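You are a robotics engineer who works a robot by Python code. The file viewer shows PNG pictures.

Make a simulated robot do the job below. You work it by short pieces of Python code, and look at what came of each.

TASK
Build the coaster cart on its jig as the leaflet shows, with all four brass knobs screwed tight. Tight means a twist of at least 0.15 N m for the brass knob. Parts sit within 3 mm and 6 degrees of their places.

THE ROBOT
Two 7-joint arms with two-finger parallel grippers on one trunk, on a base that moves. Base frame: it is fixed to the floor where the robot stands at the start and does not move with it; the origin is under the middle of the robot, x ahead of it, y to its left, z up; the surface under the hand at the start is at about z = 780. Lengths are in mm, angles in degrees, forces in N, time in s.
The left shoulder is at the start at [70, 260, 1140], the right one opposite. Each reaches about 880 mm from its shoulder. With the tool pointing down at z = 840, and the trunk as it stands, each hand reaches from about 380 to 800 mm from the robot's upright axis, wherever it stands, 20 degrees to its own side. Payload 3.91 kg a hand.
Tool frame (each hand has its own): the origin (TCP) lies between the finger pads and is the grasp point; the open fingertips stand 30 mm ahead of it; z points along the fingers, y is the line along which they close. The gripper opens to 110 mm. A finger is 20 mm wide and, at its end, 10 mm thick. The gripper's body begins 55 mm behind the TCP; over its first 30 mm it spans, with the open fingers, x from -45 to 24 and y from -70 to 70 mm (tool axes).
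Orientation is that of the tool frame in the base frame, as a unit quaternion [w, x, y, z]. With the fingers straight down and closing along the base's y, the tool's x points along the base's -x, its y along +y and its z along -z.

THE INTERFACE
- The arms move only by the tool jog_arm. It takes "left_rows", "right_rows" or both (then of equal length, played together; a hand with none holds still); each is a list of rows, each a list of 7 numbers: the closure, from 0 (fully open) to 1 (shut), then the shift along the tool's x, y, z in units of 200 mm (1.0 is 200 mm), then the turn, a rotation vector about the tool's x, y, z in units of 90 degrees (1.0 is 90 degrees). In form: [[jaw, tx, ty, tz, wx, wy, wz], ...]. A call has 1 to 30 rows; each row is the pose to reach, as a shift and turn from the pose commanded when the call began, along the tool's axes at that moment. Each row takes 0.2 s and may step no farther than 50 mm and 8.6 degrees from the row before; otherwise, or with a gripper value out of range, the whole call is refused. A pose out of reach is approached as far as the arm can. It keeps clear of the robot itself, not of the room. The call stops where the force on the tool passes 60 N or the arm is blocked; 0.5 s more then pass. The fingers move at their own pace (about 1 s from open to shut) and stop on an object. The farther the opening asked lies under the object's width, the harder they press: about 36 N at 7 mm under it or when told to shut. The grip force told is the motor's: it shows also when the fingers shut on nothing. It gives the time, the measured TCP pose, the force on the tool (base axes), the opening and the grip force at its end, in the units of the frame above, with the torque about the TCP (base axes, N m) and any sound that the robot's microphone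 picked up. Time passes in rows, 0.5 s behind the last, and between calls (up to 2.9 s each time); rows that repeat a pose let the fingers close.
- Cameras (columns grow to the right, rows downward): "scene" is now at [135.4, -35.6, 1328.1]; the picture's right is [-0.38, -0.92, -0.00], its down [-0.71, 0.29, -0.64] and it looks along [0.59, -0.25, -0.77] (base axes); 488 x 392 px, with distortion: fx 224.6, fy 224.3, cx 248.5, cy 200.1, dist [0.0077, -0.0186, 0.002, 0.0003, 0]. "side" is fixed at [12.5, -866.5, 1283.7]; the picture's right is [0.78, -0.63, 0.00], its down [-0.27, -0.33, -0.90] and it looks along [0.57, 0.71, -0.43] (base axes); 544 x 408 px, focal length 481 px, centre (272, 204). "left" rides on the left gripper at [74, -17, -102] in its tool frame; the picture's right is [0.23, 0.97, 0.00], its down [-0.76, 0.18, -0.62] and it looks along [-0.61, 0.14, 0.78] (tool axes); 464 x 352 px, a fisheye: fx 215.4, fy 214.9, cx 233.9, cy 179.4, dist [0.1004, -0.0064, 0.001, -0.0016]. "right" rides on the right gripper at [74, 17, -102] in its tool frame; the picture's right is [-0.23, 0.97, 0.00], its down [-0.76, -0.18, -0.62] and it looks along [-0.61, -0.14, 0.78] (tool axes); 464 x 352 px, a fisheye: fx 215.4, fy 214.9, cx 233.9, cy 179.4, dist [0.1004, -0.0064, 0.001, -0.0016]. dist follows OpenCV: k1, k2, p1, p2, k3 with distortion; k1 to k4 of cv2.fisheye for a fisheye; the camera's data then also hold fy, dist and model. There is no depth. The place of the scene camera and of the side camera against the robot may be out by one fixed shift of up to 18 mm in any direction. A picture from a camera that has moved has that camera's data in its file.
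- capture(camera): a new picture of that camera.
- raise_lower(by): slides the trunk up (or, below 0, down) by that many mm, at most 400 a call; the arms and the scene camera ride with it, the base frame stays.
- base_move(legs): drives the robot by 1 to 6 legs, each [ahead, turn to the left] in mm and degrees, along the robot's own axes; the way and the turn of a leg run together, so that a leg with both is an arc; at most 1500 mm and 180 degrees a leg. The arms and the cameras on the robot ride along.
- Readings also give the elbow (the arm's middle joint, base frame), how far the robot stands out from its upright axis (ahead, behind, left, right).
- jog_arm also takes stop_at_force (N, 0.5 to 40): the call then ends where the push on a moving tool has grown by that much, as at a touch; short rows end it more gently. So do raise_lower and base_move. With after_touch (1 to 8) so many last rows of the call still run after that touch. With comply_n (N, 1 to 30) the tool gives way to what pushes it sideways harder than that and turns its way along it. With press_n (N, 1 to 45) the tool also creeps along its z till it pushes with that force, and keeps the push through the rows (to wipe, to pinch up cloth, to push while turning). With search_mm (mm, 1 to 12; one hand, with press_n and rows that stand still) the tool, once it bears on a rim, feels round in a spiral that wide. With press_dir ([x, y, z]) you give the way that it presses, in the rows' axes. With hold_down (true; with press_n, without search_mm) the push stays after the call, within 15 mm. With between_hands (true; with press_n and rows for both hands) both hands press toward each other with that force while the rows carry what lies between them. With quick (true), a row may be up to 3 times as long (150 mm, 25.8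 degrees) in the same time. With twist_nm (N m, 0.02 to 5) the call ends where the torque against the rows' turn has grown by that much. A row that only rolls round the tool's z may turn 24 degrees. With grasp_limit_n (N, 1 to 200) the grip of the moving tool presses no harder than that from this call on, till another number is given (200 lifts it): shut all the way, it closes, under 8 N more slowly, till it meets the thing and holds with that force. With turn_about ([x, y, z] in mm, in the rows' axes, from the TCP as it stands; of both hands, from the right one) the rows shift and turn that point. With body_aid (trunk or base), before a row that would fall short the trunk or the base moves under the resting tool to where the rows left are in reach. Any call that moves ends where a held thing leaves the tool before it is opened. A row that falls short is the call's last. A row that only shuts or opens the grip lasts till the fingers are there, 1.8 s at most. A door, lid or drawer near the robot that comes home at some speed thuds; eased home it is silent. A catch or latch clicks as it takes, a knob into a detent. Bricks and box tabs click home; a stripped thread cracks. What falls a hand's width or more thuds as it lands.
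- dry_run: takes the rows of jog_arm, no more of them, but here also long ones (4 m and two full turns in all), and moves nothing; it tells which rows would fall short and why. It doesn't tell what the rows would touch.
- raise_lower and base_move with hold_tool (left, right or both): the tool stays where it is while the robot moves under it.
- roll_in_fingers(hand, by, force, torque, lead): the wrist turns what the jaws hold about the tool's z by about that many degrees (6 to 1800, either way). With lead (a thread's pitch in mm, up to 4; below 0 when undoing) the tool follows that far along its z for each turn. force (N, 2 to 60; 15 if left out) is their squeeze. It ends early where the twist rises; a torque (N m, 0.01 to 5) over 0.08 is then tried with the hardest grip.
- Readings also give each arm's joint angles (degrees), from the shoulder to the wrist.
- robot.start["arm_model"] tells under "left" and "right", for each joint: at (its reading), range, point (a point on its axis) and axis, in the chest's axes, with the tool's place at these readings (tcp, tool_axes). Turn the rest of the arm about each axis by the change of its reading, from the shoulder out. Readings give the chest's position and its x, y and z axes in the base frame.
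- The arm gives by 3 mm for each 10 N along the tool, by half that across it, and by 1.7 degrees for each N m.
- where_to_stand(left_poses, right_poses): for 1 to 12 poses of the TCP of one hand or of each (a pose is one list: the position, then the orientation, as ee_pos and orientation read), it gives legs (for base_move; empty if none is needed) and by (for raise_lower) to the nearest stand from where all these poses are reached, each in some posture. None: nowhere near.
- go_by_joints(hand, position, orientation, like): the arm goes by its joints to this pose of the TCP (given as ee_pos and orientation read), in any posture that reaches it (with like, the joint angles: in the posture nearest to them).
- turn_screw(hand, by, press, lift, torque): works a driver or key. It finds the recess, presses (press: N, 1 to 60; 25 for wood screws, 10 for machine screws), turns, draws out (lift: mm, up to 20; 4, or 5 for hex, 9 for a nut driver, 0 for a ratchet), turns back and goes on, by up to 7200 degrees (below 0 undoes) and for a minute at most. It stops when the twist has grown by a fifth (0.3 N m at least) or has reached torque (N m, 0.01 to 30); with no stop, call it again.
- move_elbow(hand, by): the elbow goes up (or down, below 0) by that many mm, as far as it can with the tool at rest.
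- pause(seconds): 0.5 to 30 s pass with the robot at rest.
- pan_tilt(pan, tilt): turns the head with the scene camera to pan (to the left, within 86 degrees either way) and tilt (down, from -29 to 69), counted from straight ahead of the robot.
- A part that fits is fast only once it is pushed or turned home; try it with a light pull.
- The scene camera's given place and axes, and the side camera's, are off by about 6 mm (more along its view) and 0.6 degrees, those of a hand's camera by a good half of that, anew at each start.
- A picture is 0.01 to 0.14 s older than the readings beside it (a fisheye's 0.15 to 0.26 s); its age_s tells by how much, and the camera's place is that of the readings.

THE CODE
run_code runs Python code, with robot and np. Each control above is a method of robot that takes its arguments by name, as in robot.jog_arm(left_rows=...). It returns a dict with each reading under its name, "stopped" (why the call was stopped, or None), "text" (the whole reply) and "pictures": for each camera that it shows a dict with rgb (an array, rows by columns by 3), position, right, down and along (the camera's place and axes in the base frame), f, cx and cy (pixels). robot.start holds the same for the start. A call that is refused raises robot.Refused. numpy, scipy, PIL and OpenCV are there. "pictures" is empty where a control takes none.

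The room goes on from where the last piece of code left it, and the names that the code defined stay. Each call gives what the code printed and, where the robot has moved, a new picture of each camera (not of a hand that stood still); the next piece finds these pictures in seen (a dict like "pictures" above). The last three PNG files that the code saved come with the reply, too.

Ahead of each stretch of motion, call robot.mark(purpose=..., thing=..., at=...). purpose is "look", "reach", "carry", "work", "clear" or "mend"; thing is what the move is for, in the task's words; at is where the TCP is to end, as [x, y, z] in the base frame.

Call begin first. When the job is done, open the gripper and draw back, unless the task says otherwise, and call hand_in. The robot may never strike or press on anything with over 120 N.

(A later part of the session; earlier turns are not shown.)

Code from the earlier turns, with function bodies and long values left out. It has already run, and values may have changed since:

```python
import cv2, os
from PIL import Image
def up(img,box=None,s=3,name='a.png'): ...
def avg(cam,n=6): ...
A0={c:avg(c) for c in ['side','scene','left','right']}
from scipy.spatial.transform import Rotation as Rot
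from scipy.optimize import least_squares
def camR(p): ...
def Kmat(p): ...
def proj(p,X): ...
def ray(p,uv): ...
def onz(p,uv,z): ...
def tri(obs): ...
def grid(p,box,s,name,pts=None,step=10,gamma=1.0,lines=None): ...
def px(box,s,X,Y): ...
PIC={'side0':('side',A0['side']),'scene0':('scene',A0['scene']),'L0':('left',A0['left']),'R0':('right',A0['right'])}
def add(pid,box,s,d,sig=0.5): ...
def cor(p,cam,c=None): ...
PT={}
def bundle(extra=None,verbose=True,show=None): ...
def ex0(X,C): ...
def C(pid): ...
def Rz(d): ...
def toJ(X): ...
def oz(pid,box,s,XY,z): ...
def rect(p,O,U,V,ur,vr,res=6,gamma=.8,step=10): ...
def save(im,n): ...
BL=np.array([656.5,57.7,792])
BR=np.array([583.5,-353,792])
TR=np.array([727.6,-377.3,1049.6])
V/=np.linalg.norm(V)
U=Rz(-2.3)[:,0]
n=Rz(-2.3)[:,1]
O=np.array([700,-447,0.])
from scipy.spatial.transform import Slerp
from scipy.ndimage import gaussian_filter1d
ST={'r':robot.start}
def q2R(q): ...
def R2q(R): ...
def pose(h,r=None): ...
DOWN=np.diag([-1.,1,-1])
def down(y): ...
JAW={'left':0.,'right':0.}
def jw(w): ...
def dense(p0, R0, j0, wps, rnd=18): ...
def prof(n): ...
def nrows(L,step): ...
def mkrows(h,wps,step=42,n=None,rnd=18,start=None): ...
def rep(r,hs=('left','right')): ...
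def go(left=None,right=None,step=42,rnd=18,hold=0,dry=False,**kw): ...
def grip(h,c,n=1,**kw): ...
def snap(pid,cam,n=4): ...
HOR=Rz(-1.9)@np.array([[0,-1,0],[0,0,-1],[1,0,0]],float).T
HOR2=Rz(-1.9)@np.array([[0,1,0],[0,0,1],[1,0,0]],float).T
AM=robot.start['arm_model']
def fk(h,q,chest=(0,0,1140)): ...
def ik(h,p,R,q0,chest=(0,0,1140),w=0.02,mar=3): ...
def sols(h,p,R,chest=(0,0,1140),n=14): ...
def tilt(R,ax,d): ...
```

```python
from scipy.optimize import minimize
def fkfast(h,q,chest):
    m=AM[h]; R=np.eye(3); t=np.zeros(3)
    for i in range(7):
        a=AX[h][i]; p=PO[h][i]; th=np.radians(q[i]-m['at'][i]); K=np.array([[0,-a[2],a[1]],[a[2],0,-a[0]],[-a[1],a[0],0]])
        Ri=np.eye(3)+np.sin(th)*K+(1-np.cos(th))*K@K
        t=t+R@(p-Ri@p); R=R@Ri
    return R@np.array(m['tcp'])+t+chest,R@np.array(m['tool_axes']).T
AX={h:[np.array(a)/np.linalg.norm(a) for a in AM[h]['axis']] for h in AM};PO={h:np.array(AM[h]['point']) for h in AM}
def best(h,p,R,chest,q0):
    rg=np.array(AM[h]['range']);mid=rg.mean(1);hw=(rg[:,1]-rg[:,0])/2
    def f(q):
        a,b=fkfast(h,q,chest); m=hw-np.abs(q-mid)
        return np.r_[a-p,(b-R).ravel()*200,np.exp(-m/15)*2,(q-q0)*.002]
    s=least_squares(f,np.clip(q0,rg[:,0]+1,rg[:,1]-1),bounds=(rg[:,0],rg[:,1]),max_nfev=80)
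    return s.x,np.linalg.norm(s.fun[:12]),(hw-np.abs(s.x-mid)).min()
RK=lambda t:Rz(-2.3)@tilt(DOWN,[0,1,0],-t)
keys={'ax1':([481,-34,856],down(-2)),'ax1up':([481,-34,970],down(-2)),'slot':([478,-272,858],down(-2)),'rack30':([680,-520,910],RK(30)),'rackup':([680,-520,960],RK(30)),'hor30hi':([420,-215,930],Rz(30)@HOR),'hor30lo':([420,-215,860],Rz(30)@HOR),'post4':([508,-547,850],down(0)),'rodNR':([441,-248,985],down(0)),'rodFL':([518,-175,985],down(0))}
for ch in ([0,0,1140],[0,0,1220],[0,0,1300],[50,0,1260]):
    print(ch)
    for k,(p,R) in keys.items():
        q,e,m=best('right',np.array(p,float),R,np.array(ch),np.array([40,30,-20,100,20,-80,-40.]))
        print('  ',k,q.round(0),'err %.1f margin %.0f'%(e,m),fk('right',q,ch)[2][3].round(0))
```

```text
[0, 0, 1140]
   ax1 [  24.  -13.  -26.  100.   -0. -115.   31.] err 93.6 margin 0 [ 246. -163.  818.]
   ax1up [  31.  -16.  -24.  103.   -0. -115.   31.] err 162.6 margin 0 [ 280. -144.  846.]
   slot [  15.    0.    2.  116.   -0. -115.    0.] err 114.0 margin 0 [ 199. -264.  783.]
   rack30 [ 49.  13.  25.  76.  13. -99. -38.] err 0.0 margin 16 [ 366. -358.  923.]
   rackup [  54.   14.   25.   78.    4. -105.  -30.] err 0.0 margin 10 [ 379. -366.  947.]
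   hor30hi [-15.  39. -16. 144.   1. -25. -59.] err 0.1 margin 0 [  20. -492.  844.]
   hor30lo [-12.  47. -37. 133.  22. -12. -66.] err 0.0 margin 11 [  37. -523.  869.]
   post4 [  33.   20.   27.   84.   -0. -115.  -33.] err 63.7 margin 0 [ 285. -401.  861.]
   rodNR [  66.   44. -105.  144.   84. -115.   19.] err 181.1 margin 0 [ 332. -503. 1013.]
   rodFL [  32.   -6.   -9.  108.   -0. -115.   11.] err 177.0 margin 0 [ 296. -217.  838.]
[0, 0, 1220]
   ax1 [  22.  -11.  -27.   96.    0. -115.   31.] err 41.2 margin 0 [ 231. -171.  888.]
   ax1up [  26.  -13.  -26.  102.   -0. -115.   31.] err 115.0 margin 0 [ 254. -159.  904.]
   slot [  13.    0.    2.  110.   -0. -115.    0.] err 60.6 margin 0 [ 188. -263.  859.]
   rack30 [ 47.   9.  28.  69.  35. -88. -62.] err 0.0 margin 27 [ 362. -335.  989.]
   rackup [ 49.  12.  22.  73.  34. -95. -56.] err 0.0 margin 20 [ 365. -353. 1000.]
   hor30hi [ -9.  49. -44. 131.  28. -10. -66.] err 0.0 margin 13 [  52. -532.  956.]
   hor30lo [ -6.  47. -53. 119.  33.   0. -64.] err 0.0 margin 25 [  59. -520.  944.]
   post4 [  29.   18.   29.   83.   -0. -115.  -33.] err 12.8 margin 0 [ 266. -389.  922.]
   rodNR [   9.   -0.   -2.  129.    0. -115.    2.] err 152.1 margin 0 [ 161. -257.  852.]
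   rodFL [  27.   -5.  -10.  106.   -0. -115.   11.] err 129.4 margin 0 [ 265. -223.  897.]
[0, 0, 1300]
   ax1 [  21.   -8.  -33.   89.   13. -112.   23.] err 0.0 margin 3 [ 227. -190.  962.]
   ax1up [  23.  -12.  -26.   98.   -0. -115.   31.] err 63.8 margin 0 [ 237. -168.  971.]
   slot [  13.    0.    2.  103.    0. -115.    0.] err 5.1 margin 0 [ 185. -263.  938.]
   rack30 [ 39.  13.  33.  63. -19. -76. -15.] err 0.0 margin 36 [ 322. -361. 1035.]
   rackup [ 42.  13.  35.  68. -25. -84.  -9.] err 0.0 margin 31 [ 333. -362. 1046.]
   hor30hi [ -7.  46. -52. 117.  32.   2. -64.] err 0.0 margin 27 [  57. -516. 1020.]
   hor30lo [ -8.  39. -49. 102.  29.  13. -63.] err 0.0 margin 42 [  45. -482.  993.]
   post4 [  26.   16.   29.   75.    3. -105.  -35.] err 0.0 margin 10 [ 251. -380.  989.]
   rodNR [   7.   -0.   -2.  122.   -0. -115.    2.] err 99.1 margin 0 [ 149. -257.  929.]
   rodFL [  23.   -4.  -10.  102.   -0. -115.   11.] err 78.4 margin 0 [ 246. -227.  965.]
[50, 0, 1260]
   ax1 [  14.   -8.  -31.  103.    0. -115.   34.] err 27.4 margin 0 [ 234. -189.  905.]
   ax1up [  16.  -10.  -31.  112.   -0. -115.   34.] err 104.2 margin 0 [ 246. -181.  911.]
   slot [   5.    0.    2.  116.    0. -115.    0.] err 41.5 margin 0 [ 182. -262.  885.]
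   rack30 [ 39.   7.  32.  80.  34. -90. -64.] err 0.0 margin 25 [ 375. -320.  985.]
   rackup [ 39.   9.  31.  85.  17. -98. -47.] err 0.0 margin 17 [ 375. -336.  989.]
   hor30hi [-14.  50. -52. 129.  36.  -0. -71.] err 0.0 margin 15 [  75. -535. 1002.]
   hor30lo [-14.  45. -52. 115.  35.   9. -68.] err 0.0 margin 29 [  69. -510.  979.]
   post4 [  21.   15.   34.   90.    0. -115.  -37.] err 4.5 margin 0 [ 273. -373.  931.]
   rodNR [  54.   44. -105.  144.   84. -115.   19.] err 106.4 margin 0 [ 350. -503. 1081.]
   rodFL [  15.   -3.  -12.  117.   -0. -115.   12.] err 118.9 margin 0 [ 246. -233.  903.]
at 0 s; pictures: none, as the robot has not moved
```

```python
def fkJ(h,q,chest):
    m=AM[h]; R=np.eye(3); t=np.zeros(3); As=[];Ps=[]
    for i in range(7):
        a=AX[h][i]; p=PO[h][i]; As.append(R@a); Ps.append(R@p+t+chest); th=np.radians(q[i]-m['at'][i]); K=np.array([[0,-a[2],a[1]],[a[2],0,-a[0]],[-a[1],a[0],0]])
        Ri=np.eye(3)+np.sin(th)*K+(1-np.cos(th))*K@K
        t=t+R@(p-Ri@p); R=R@Ri
    x=R@np.array(m['tcp'])+t+chest; As=np.array(As);Ps=np.array(Ps)
    return x,R@np.array(m['tool_axes']).T,np.vstack([np.cross(As,x-Ps).T,As.T*300]),Ps
def ikn(h,p,R,q,chest,it=60,center=0):
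    rg=np.array(AM[h]['range']); q=np.array(q,float)
    for i in range(it):
        x,Rr,J,Ps=fkJ(h,q,chest); e=np.r_[p-x,cv2.Rodrigues(R@Rr.T)[0].ravel()*300]
        if np.linalg.norm(e)<.3 and not center: break
        Ji=J.T@np.linalg.inv(J@J.T+100*np.eye(6)); d=np.degrees(Ji@e)
        if center and i<it-5:
            g=np.exp(-(q-rg[:,0])/15)-np.exp(-(rg[:,1]-q)/15); N=np.linalg.svd(J)[2][-1]; d+=N*(N@g)*center
        d*=min(1,20/np.abs(d).max()); q=np.clip(q+d,rg[:,0],rg[:,1])
    return q,np.linalg.norm(e),Ps[3]
def scan(h,p,R,chest,n=150):
    rg=np.array(AM[h]['range']); rng=np.random.default_rng(1); B={}
    for i in range(n):
        q,e,el=ikn(h,np.array(p,float),R,rng.uniform(rg[:,0],rg[:,1]),np.array(chest,float),30)
        if e<1:
            m=np.minimum(q-rg[:,0],rg[:,1]-q).min(); k=(q[1]>90,q[2]>0 if abs(q[2])>70 else None,q[5]>0)
            if k not in B or m>B[k][0]: B[k]=(m,q,el)
    for k,(m,q,el) in sorted(B.items(),key=lambda a:-a[1][0])[:4]: print('      m%.0f'%m,q.round(0),el.round(0))
for ch in ([0,0,1140],[0,0,1260]):
    print(ch)
    for k in ['ax1','slot','rack30','hor30hi','post4','rodNR','rodFL']:
        print('  ',k); scan('right',*keys[k],ch)
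```

```text
[0, 0, 1140]
   ax1
      m9 [ 117.   -7. -138.  102.  -36.   17. -162.] [ 413. -194. 1290.]
   slot
      m6 [ 102.   39. -112.  114.  -73.    3.  166.] [ 379. -474. 1193.]
      m0 [ 93.  40. -97. 113. -84.  -0. 164.] [ 378. -482. 1150.]
      m0 [ 120.  -22.  147.  116.   39.    9. -171.] [ 392. -134. 1297.]
   rack30
      m30 [  99.   54. -108.   70.  -54.   -2.  110.] [ 316. -547. 1169.]
      m27 [ 105.   52. -120.   72.  -48.    2.  115.] [ 318. -543. 1190.]
      m16 [ 49.  12.  29.  77.  -2. -99. -28.] [ 366. -356.  923.]
      m12 [ 100.    4.  110.   67.   64.  -11. -160.] [ 442. -313. 1197.]
   hor30hi
      m0 [-15.  40. -17. 144.   2. -25. -60.] [  22. -496.  846.]
   post4
      m16 [ 110.   58. -131.   82.  -67.   13.  113.] [ 284. -569. 1195.]
      m10 [-56. 137.   7.  88. -33.  26. 130.] [ 317. -516. 1272.]
      m5 [116.  17. 142.  88.  30.  26. 162.] [ 400. -389. 1275.]
   rodNR
   rodFL
      m4 [ 113.   24. -105.  102.  -80.   20.  168.] [ 403. -384. 1275.]
[0, 0, 1260]
   ax1
      m4 [ 100.   -8. -140.   92.  -38.    8. -168.] [ 441. -187. 1299.]
      m0 [ 74.   5. -93.  84. -84. -16. 171.] [ 434. -260. 1152.]
   slot
      m15 [  85.   37. -111.  104.  -67.  -10.  157.] [ 387. -465. 1219.]
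      m0 [ 102.  -21.  147.  106.   37.   -1. -167.] [ 427. -141. 1312.]
   rack30
      m42 [  83.   51. -105.   64.  -41.   -4.  107.] [ 327. -536. 1221.]
      m35 [ 42.  20.  29.  62. -49. -77.  16.] [ 324. -401. 1016.]
      m24 [  91.   49. -123.   66.  -33.    1.  116.] [ 337. -529. 1246.]
      m21 [  79.    2.   93.   57.   63.  -32. -140.] [ 439. -307. 1185.]
   hor30hi
      m20 [ 24.  54. -98. 124.  62.  -6. -62.] [ 167. -549. 1034.]
      m20 [-20.  -2.  23. 124. -50.  -5. -75.] [ -31. -258.  894.]
      m2 [165. 138. 145. 125.  19.  -3. -67.] [  20. -502.  972.]
   post4
      m25 [  86.   56. -118.   73.  -59.    7.  109.] [ 301. -560. 1230.]
      m13 [ 73.  58. -92.  69. -71.  -3. 101.] [ 287. -564. 1193.]
      m4 [ 62.  57. -70.  65. -80. -12.  95.] [ 279. -561. 1161.]
      m0 [  85.    9.  117.   71.   64.    4. -172.] [ 437. -346. 1217.]
   rodNR
   rodFL
      m5 [  98.   24. -105.  101.  -77.    5.  167.] [ 426. -386. 1300.]
at 0 s; pictures: none, as the robot has not moved
```

```python
def marg(h,p,R,ch,q0,free7=False):
    old=AM[h]['range'][6]
    if free7: AM[h]['range'][6]=[-720,720]
    q,e,el=ikn(h,np.array(p,float),R,q0,np.array(ch,float),60,center=25)
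    rg=np.array(AM[h]['range']); AM[h]['range'][6]=old
    return q,e,np.minimum(q-rg[:,0],rg[:,1]-q).min(),el
keys['knob2']=([446,-450,825],down(0)); keys['post1up']=([512,-404,985],down(0)); keys['knobNR']=([441,-248,935],down(0))
for ch in ([0,0,1140],[0,0,1240],[0,0,1320],[0,0,1400]):
    print(ch)
    for k,(p,R) in keys.items():
        hor=k.startswith('hor')
        q,e,m,el=marg('right',p,R,ch,[24,54,-98,124,62,-6,-62] if hor else [90,45,-115,90,-60,0,130],not hor)
        print('  ',k,q.round(0),'err %.1f margin %.0f'%(e,m),el.round(0))
    for k,p in dict(ax2=[485,55,856],ax2up=[485,55,960],Lslot=[481,-150,858],Lslotup=[481,-150,960]).items():
        q,e,m,el=marg('left',p,down(-2),ch,robot.start['left_joint angles'])
        print('  ',k,q.round(0),'err %.1f margin %.0f'%(e,m),el.round(0))
```

```text
[0, 0, 1140]
   ax1 [ 106.    1. -119.  100.  -60.   11.  189.] err 0.0 margin 24 [ 438. -241. 1231.]
   ax1up [ 122.    2. -117.  102.  -58.   26.  191.] err 0.0 margin 25 [ 400. -247. 1327.]
   slot [ 108.   36. -123.  114.  -64.    5.  167.] err 0.0 margin 20 [ 380. -462. 1224.]
code11:18: RuntimeWarning: divide by zero encountered in scalar divide
  d*=min(1,20/np.abs(d).max()); q=np.clip(q+d,rg[:,0],rg[:,1])
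   rack30 [  98.   54. -105.   70.  -55.   -3.  109.] err 0.0 margin 29 [ 316. -548. 1165.]
   rackup [ 106.   53. -109.   70.  -58.    1.  111.] err 0.0 margin 26 [ 314. -545. 1198.]
   hor30hi [ -2.  55. -46. 144.  30. -24. -66.] err 0.0 margin 0 [  84. -555.  902.]
   hor30lo [ -1.  54. -57. 133.  37. -12. -66.] err 0.0 margin 11 [  84. -549.  895.]
   post4 [ 106.   59. -124.   81.  -71.   11.  112.] err 0.0 margin 13 [ 282. -572. 1184.]
   rodNR [ 128.   34. -123.  125.  -65.   20.  176.] err 0.0 margin 19 [ 337. -452. 1330.]
   rodFL [ 124.   20. -123.  105.  -62.   25.  172.] err 0.0 margin 22 [ 383. -364. 1329.]
   knob2 [ 104.   62. -122.  109.  -69.    0.  135.] err 0.0 margin 15 [ 270. -581. 1174.]
   post1up [ 128.   46. -131.  101.  -73.   23.  139.] err 0.0 margin 11 [ 303. -517. 1296.]
   knobNR [ 121.   34. -123.  125.  -64.   12.  176.] err 0.0 margin 19 [ 359. -452. 1293.]
   ax2 [ 114.   -1. -132.  103.  -44.   15. -171.] err 0.0 margin 1 [ 424.  232. 1273.]
   ax2up [ 127.    1. -130.  105.  -44.   27. -170.] err 0.0 margin 2 [ 383.  241. 1354.]
   Lslot [ 110.  -23. -130.   70.  -47.   32. -167.] err 62.5 margin 0 [ 395.   91. 1238.]
   Lslotup [ 125.  -23. -129.   73.  -41.   44. -162.] err 47.2 margin 0 [ 359.   90. 1318.]
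[0, 0, 1240]
   ax1 [  91.    1. -119.   91.  -61.    1.  182.] err 0.0 margin 23 [ 449. -238. 1235.]
   ax1up [ 108.    1. -118.  100.  -59.   13.  190.] err 0.0 margin 24 [ 435. -242. 1344.]
   slot [  92.   36. -120.  106.  -62.   -6.  161.] err 0.0 margin 22 [ 393. -459. 1237.]
   rack30 [ 82.  52. -97.  65. -47.  -6. 104.] err 0.0 margin 37 [ 322. -541. 1199.]
   rackup [  90.   54. -101.   68.  -51.   -5.  107.] err 0.0 margin 33 [ 319. -547. 1232.]
   hor30hi [ -1.  52. -58. 128.  37.  -7. -65.] err 0.0 margin 16 [  81. -543.  987.]
   hor30lo [ -3.  47. -59. 115.  37.   3. -63.] err 0.0 margin 29 [  72. -520.  963.]
   post4 [  88.   58. -115.   74.  -63.    6.  108.] err 0.0 margin 21 [ 296. -564. 1218.]
   rodNR [ 113.   34. -123.  124.  -64.    5.  176.] err 0.0 margin 20 [ 378. -452. 1352.]
   rodFL [ 110.   20. -122.  104.  -62.   13.  172.] err 0.0 margin 22 [ 417. -367. 1351.]
   knob2 [  84.   60. -114.  100.  -62.   -8.  128.] err 0.0 margin 22 [ 282. -573. 1204.]
   post1up [ 113.   49. -126.  101.  -69.   11.  139.] err 0.0 margin 15 [ 324. -529. 1326.]
   knobNR [ 105.   34. -122.  121.  -63.   -2.  173.] err 0.0 margin 21 [ 391. -451. 1308.]
   ax2 [ 102.   -4. -139.   96.  -40.    8. -172.] err 10.5 margin 0 [ 443.  212. 1294.]
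   ax2up [ 114.   -1. -132.  103.  -44.   15. -171.] err 0.0 margin 1 [ 423.  232. 1376.]
   Lslot [  95.  -23. -135.   61.  -48.   25. -172.] err 89.2 margin 0 [ 410.   92. 1249.]
   Lslotup [ 110.  -23. -130.   70.  -47.   32. -167.] err 62.1 margin 0 [ 394.   91. 1340.]
[0, 0, 1320]
   ax1 [  79.    0. -117.   80.  -62.   -6.  173.] err 0.0 margin 22 [ 439. -235. 1235.]
   ax1up [  97.    1. -119.   95.  -61.    4.  185.] err 0.0 margin 23 [ 448. -239. 1348.]
   slot [  79.   35. -116.   96.  -59.  -12.  153.] err 0.0 margin 25 [ 389. -451. 1246.]
   rack30 [ 71.  48. -93.  56. -39.  -6.  98.] err 0.0 margin 45 [ 329. -521. 1227.]
   rackup [ 77.  51. -95.  62. -44.  -7. 102.] err 0.0 margin 40 [ 324. -536. 1260.]
   hor30hi [ -3.  46. -58. 113.  37.   4. -62.] err 0.0 margin 31 [  70. -515. 1039.]
   hor30lo [ -4.  40. -57.  97.  35.  15. -60.] err 0.0 margin 47 [  64. -482. 1012.]
   post4 [  74.   53. -109.   63.  -57.    5.  103.] err 0.0 margin 27 [ 308. -545. 1241.]
   rodNR [ 100.   34. -122.  119.  -63.   -5.  171.] err 0.0 margin 21 [ 396. -450. 1360.]
   rodFL [  99.   20. -121.   99.  -61.    4.  168.] err 0.0 margin 23 [ 432. -365. 1361.]
   knob2 [  69.   56. -106.   89.  -55.  -11.  121.] err 0.0 margin 29 [ 287. -557. 1226.]
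   post1up [  99.   49. -121.   96.  -65.    3.  136.] err 0.0 margin 19 [ 337. -529. 1347.]
   knobNR [  92.   34. -121.  114.  -62.  -10.  167.] err 0.0 margin 22 [ 399. -449. 1314.]
   ax2 [  93.   -8. -147.   87.  -33.    6. -172.] err 19.9 margin 0 [ 443.  190. 1312.]
   ax2up [ 105.   -3. -137.   98.  -41.    9. -172.] err 7.1 margin 0 [ 440.  218. 1393.]
   Lslot [  83.  -23. -144.   51.  -45.   24. -172.] err 133.8 margin 0 [ 406.   96. 1255.]
   Lslotup [  98.  -23. -133.   63.  -48.   26. -171.] err 82.0 margin 0 [ 409.   92. 1349.]
[0, 0, 1400]
   ax1 [  66.   -1. -111.   64.  -61.  -13.  158.] err 0.0 margin 22 [ 411. -226. 1236.]
   ax1up [  84.    1. -118.   86.  -62.   -3.  178.] err 0.0 margin 22 [ 445. -236. 1349.]
   slot [  66.   32. -109.   83.  -56.  -16.  142.] err 0.0 margin 28 [ 374. -436. 1256.]
   rack30 [ 63.  40. -94.  39. -30.   1.  94.] err 0.0 margin 37 [ 345. -478. 1255.]
   rackup [ 67.  46. -92.  51. -36.  -4.  96.] err 0.0 margin 48 [ 334. -509. 1288.]
   hor30hi [ -4.  39. -57.  95.  35.  16. -59.] err 0.0 margin 49 [  63. -476. 1088.]
   hor30lo [ -4.  30. -54.  77.  34.  28. -56.] err 0.0 margin 50 [  65. -429. 1060.]
   post4 [  62.   45. -106.   46.  -50.    9.   97.] err 0.0 margin 34 [ 322. -505. 1258.]
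   rodNR [  87.   34. -119.  111.  -61.  -13.  164.] err 0.0 margin 23 [ 398. -448. 1366.]
   rodFL [  87.   19. -119.   91.  -61.   -3.  162.] err 0.0 margin 23 [ 435. -360. 1368.]
   knob2 [  56.   50. -100.   74.  -49.  -11.  112.] err 0.0 margin 35 [ 289. -529. 1246.]
   post1up [  86.   48. -116.   89.  -61.   -2.  131.] err 0.0 margin 23 [ 344. -521. 1366.]
   knobNR [  78.   33. -117.  104.  -60.  -17.  158.] err 0.0 margin 24 [ 392. -444. 1320.]
   ax2 [  82.  -11. -147.   74.  -30.    7. -172.] err 62.0 margin 0 [ 431.  171. 1323.]
   ax2up [  96.   -7. -144.   90.  -35.    6. -172.] err 17.6 margin 0 [ 444.  197. 1411.]
   Lslot [  66.  -23. -147.   28.  -41.   30. -172.] err 183.4 margin 0 [ 371.   97. 1237.]
   Lslotup [  86.  -23. -141.   54.  -46.   23. -172.] err 120.1 margin 0 [ 408.   94. 1355.]
at 0 s; pictures: none, as the robot has not moved
```

```python
def lean(t,y=-2): return Rz(y)@tilt(DOWN,[1,0,0],-t)
print(lean(15))
for ay in (55,-34):
  for t0,t1 in ((0,0),(0,12),(0,20),(12,12)):
    print(ay,t0,t1)
    go(left=[([478,ay,960],lean(t0),jw(40)),([484,ay,856],),([484,ay,930],),([481,-150,930],lean(t1)),([481,-150,858],)],dry=True)
for t in (0,10,15,20):
    for p in ([485,55,856],[481,-34,856],[481,-150,858],[481,-150,930]):
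        q,e,m,el=marg('left',p,lean(t),[0,0,1140],robot.start['left_joint angles'],True); print(t,p,q.round(0),'err %.1f margin %.0f'%(e,m))
```

```text
[[-1.    0.03 -0.01]
 [ 0.03  0.97 -0.26]
 [ 0.   -0.26 -0.97]]
55 0 0
20 left hand would fall short: row 17, 18, 19, 20 (row 17: the arm would meet the robot's body; short by 29.0 mm and 0.0 degrees; no clear posture reaches the last pose from here; it does with the base 100.0 mm ahead and 0.0 to the left; it does with the tool turned by [-15.0, 0.0, 0.0] degrees about the base axes; with body_aid the robot looks for a place from which the rows are in reach)
55 0 12
20 every row is in reach
55 0 20
20 every row is in reach
55 12 12
20 every row is in reach
-34 0 0
18 left hand would fall short: row 15, 16, 17, 18 (row 15: the arm would meet the robot's body; short by 28.0 mm and 0.0 degrees; no clear posture reaches the last pose from here; it does with the base 100.0 mm ahead and 0.0 to the left; it does with the tool turned by [-15.0, 0.0, 0.0] degrees about the base axes; with body_aid the robot looks for a place from which the rows are in reach)
-34 0 12
18 every row is in reach
-34 0 20
18 every row is in reach
-34 12 12
18 every row is in reach
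0 [485, 55, 856] [ 106.    4. -119.  101.  -60.   11. -176.] err 0.0 margin 24
0 [481, -34, 856] [ 105.   -8. -117.   90.  -61.   15. -174.] err 0.0 margin 15
0 [481, -150, 858] [ 102.  -23. -117.   64.  -65.   24. -179.] err 39.5 margin 0
0 [481, -150, 930] [ 114.  -23. -117.   67.  -62.   34. -175.] err 32.3 margin 0
10 [485, 55, 856] [ 103.   12. -115.  105.  -56.    7. -180.] err 0.0 margin 28
10 [481, -34, 856] [ 102.   -0. -113.   95.  -56.    9. -175.] err 0.0 margin 23
10 [481, -150, 858] [ 100.  -18. -111.   73.  -59.   16. -177.] err 0.0 margin 5
10 [481, -150, 930] [ 110.  -17. -111.   76.  -57.   24. -172.] err 0.0 margin 6
15 [485, 55, 856] [ 101.   16. -113.  106.  -54.    5. -182.] err 0.0 margin 30
15 [481, -34, 856] [ 100.    3. -111.   97.  -53.    7. -177.] err 0.0 margin 26
15 [481, -150, 858] [  98.  -14. -109.   77.  -56.   12. -177.] err 0.0 margin 9
15 [481, -150, 930] [ 108.  -13. -109.   80.  -54.   20. -172.] err 0.0 margin 10
20 [485, 55, 856] [  98.   20. -110.  107.  -51.    4. -185.] err 0.0 margin 33
20 [481, -34, 856] [  97.    7. -109.   99.  -51.    4. -179.] err 0.0 margin 30
20 [481, -150, 858] [  96.  -10. -107.   81.  -53.    8. -178.] err 0.0 margin 13
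20 [481, -150, 930] [ 106.  -10. -107.   84.  -52.   16. -172.] err 0.0 margin 13
at 0 s; pictures: scene, side
```

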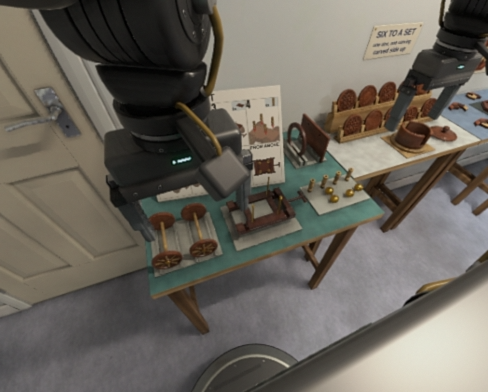

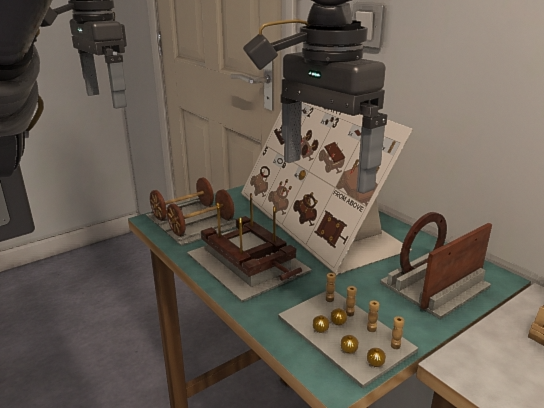

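```python
R1=lean(8); ax2=np.array([488,54.7,828.])
pre=ax2-R1[:,2]*75
robot.mark(purpose='reach',thing='axle with wheels',at=list(ax2-R1[:,2]*22))
go(left=[(ax2-R1[:,2]*130+[-15,0,0],R1,jw(40)),(pre,)])
snap('L1','left'); snap('scene1','scene')
grid(C('L1'),(0,0,464,260),3,'a.png',pts=[PT[k] for k in ['a1F','a2F','tNL','tNR','tFL','tFR','bNL','bFL','jNL','apNR']],step=20,gamma=.85)
```

```text
t 3.1 stopped: None
left [487.   66.7 902.7] x [-0.999, 0.036, 0.005] z [-0.011, -0.14, -0.99] F [1.0, 0.0, -0.8] T [0.03, 0.02, 0.01] w 40.0 g 0.1 q [119.7, 6.8, -132.1, 107.8, -37.5, 17.1, -172.7]
  > left joints allow a turn about the tool's z of: [0.0, -350.0]
at 3 s; pictures: scene, left, side, a.png
```

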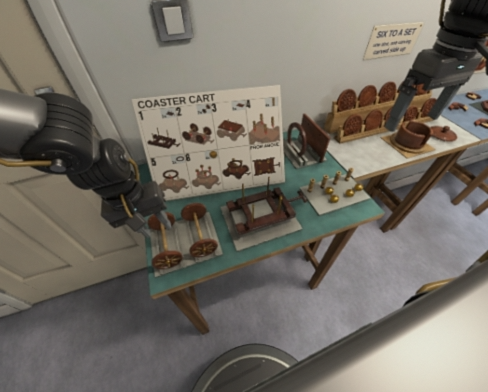

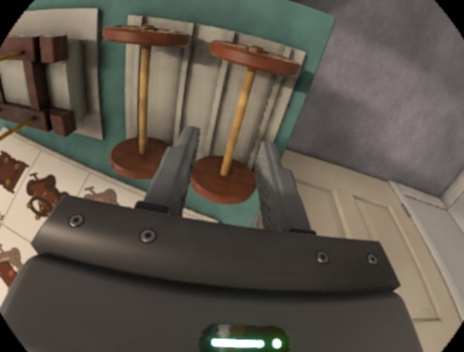

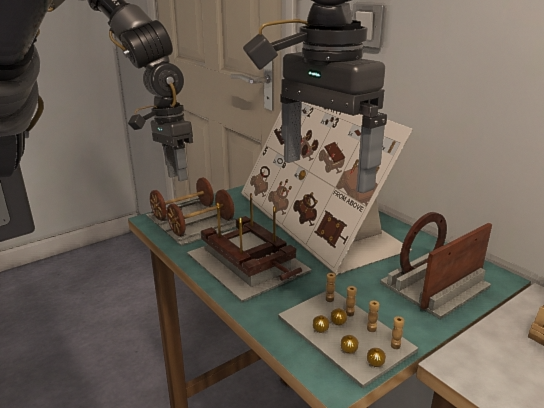

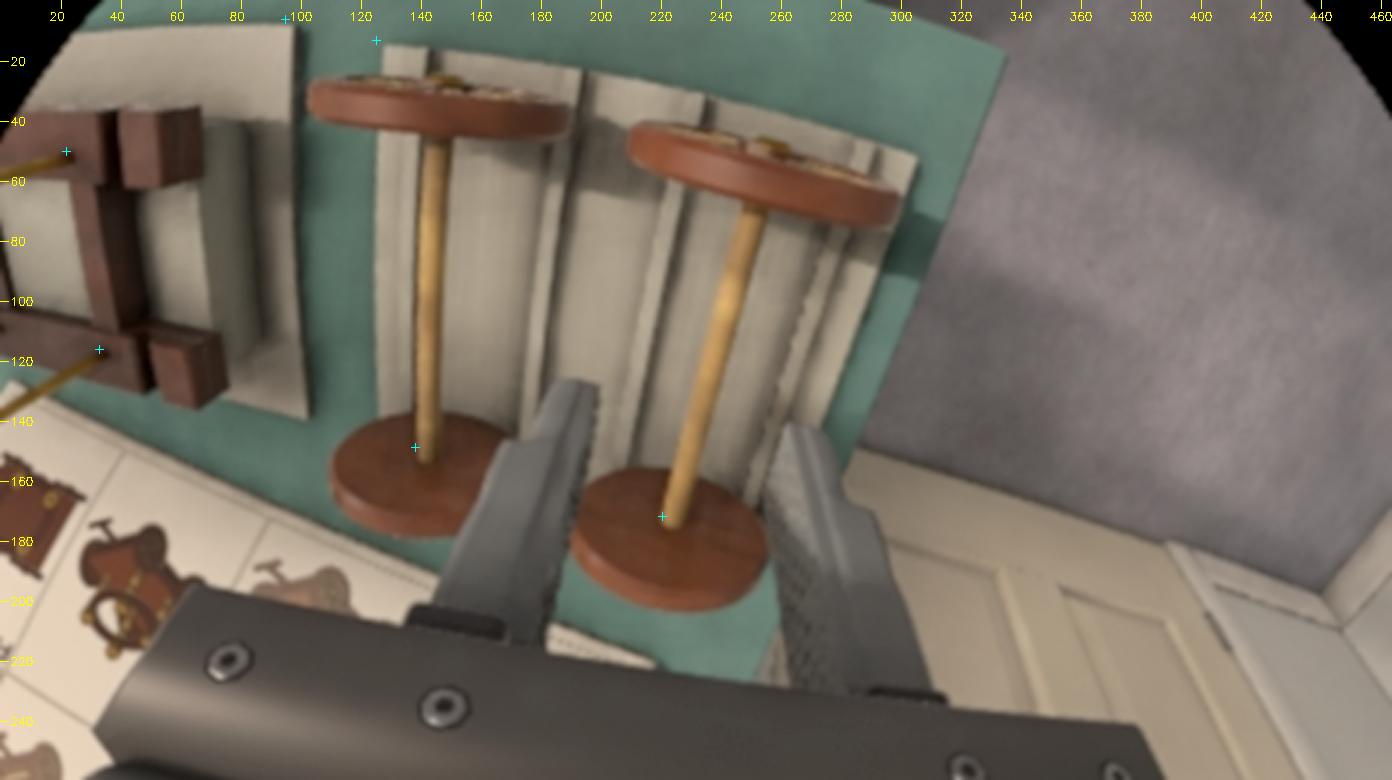

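```python
grid(C('L1'),(0,0,130,150),8,'a.png',gamma=.8)
grid(C('L1'),(100,10,310,210),6,'b.png',gamma=.8)
grid(C('scene1'),(125,80,305,260),7,'c.png',gamma=.8)
```

```text
at 3 s; pictures: a.png, b.png, c.png
```

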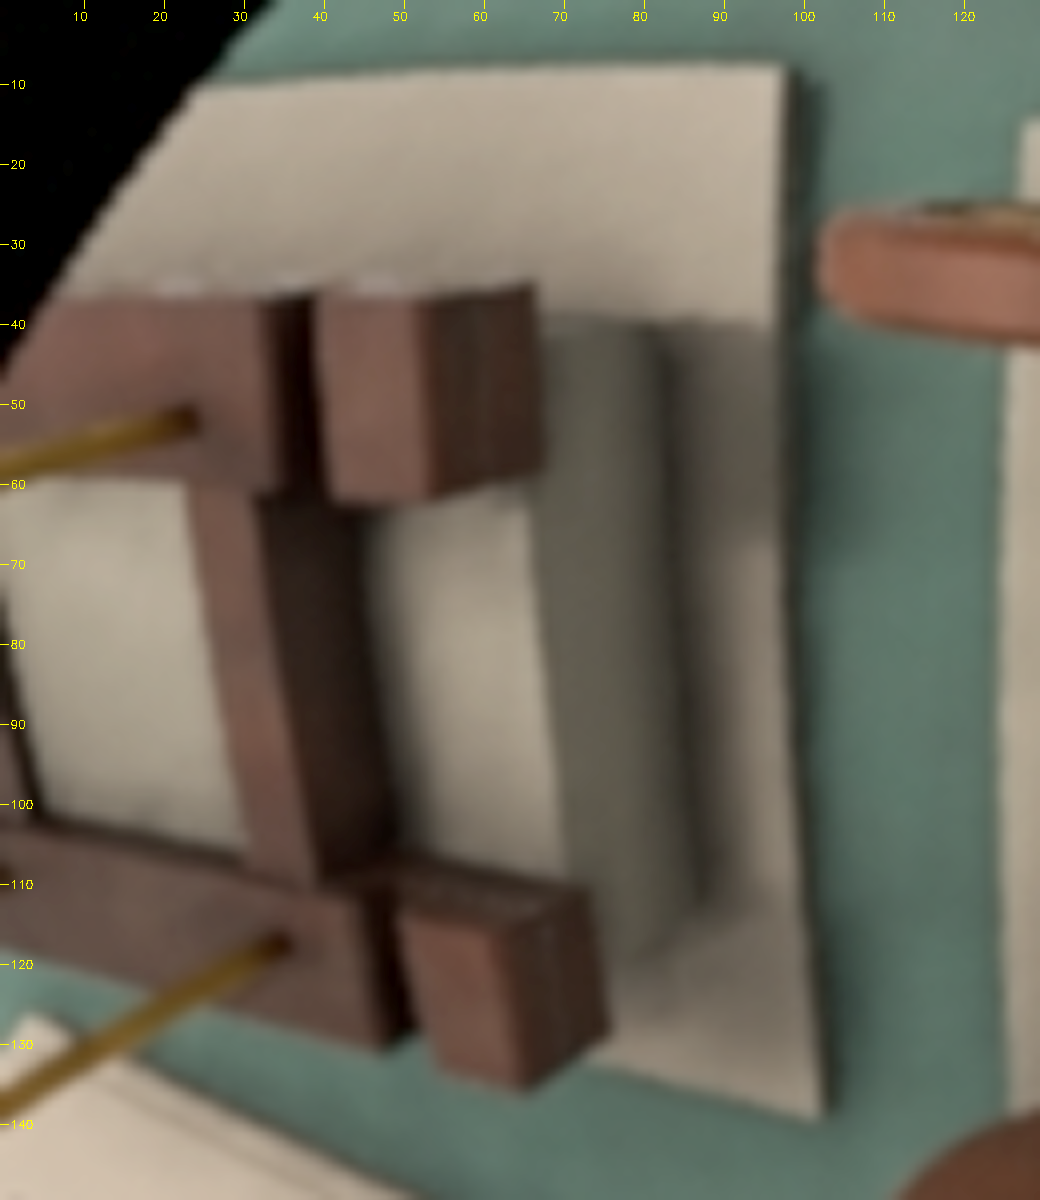

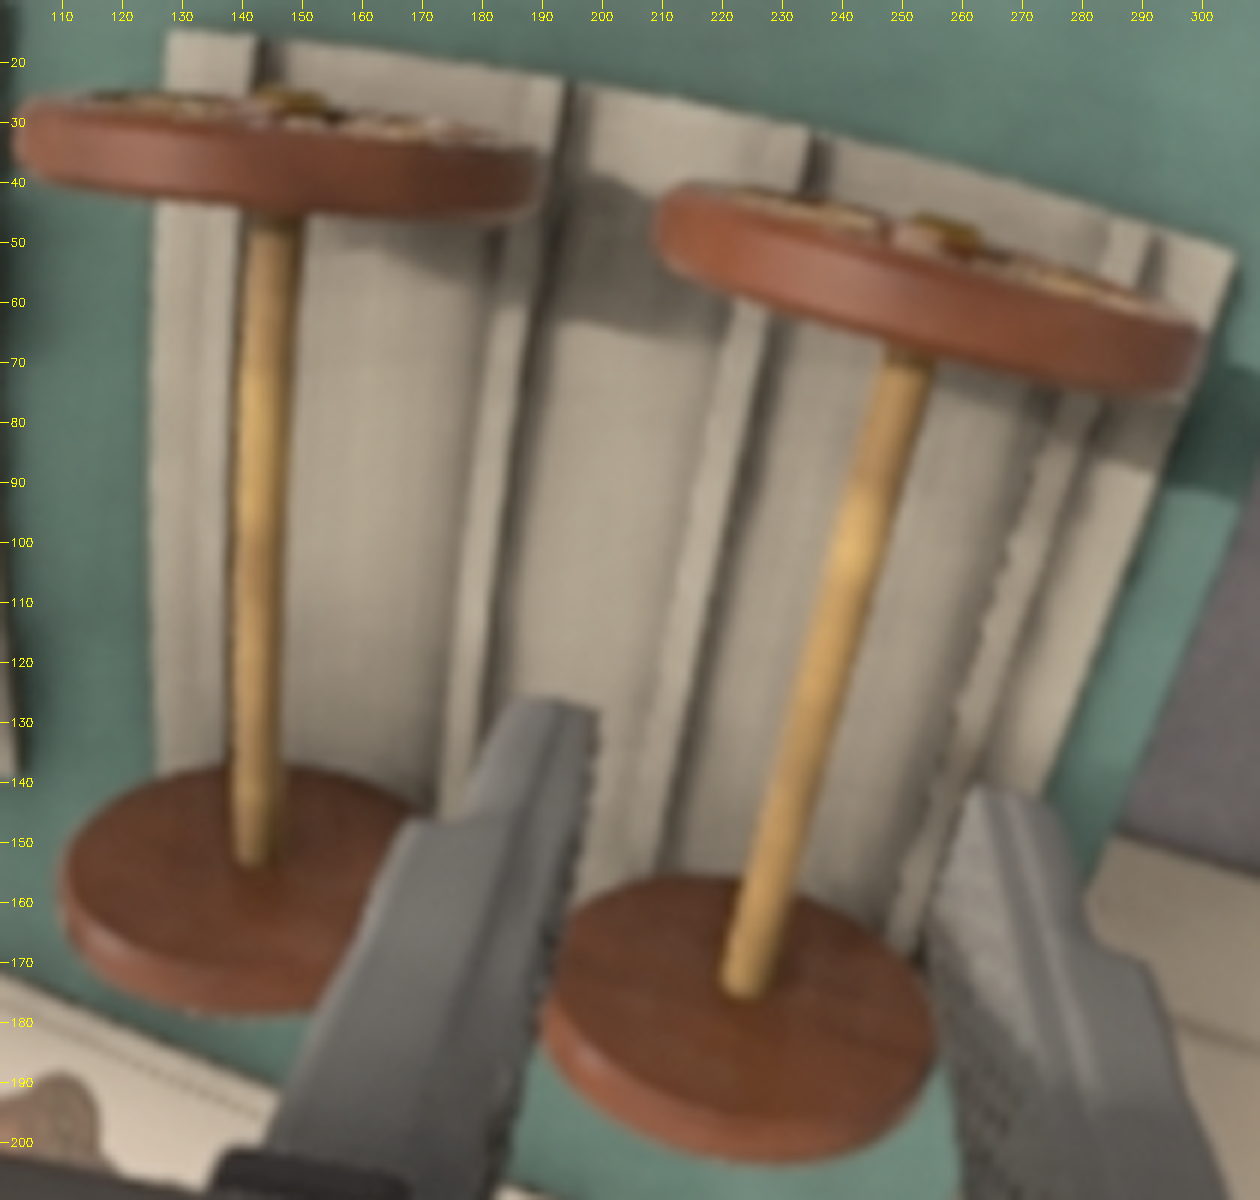

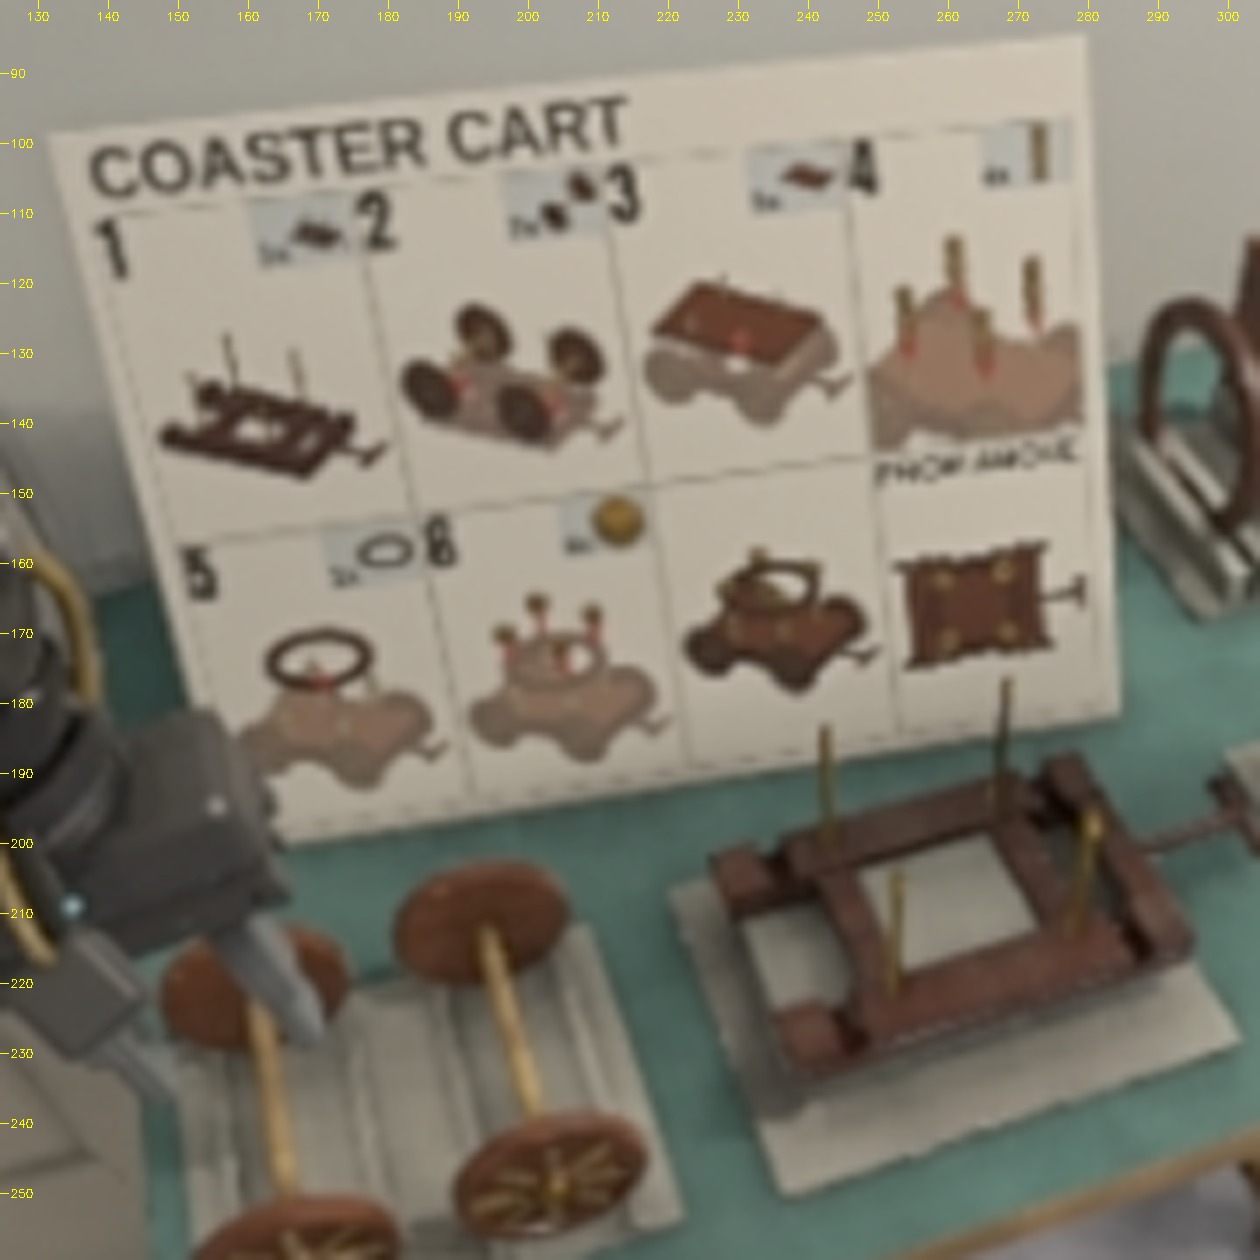

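```python
for h in ('left','right'):
    for r,p in ((robot.start,robot.start['pictures'][h]),(ST['r'],PIC['L1'][1] if h=='left' else A0['right'])):
        t,R=pose(h,r); print(h,R.T@(p['position']-t),(camR(p)@R).round(4).tolist())
def toolpic(h,p):
    t,R=pose(h,robot.start); p0=robot.start['pictures'][h]; q=dict(p); q['position']=R.T@(p0['position']-t); q['right'],q['down'],q['along']=camR(p0)@R; return q
tl=toolpic('left',PIC['L1'][1]); tr=toolpic('right',A0['right'])
def fingerlines(w):
    L=[]
    for s in (-1,1):
        L+=[[[10,s*w/2,-20],[10,s*w/2,30],[10,s*(w/2+10),30]],[[10,s*w/2,30],[-10,s*w/2,30],[-10,s*w/2,-20]]]
    return L
grid(cor(tl,'left'),(130,110,340,280),6,'a.png',lines=fingerlines(40),gamma=.8)
grid(cor(tr,'right'),(60,100,430,280),3.6,'b.png',lines=fingerlines(110),gamma=.8)
grid(cor(toolpic('left',A0['left']),'left'),(40,100,410,280),3.6,'c.png',lines=fingerlines(110),gamma=.8)
```

```text
left [  73.06  -18.14 -102.28] [[0.2291, 0.9734, 0.0002], [-0.7624, 0.1796, -0.6217], [-0.6052, 0.1423, 0.7832]]
left [  72.39  -17.99 -102.19] [[0.2287, 0.9735, -0.0016], [-0.7616, 0.1779, -0.6231], [-0.6063, 0.1437, 0.7821]]
right [  72.93   14.85 -101.33] [[-0.2253, 0.9743, -0.0028], [-0.7614, -0.1778, -0.6234], [-0.6079, -0.1383, 0.7819]]
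right [  72.83   14.65 -101.33] [[-0.2253, 0.9743, -0.0028], [-0.7614, -0.1778, -0.6234], [-0.6079, -0.1383, 0.7819]]
at 3 s; pictures: a.png, b.png, c.png
```

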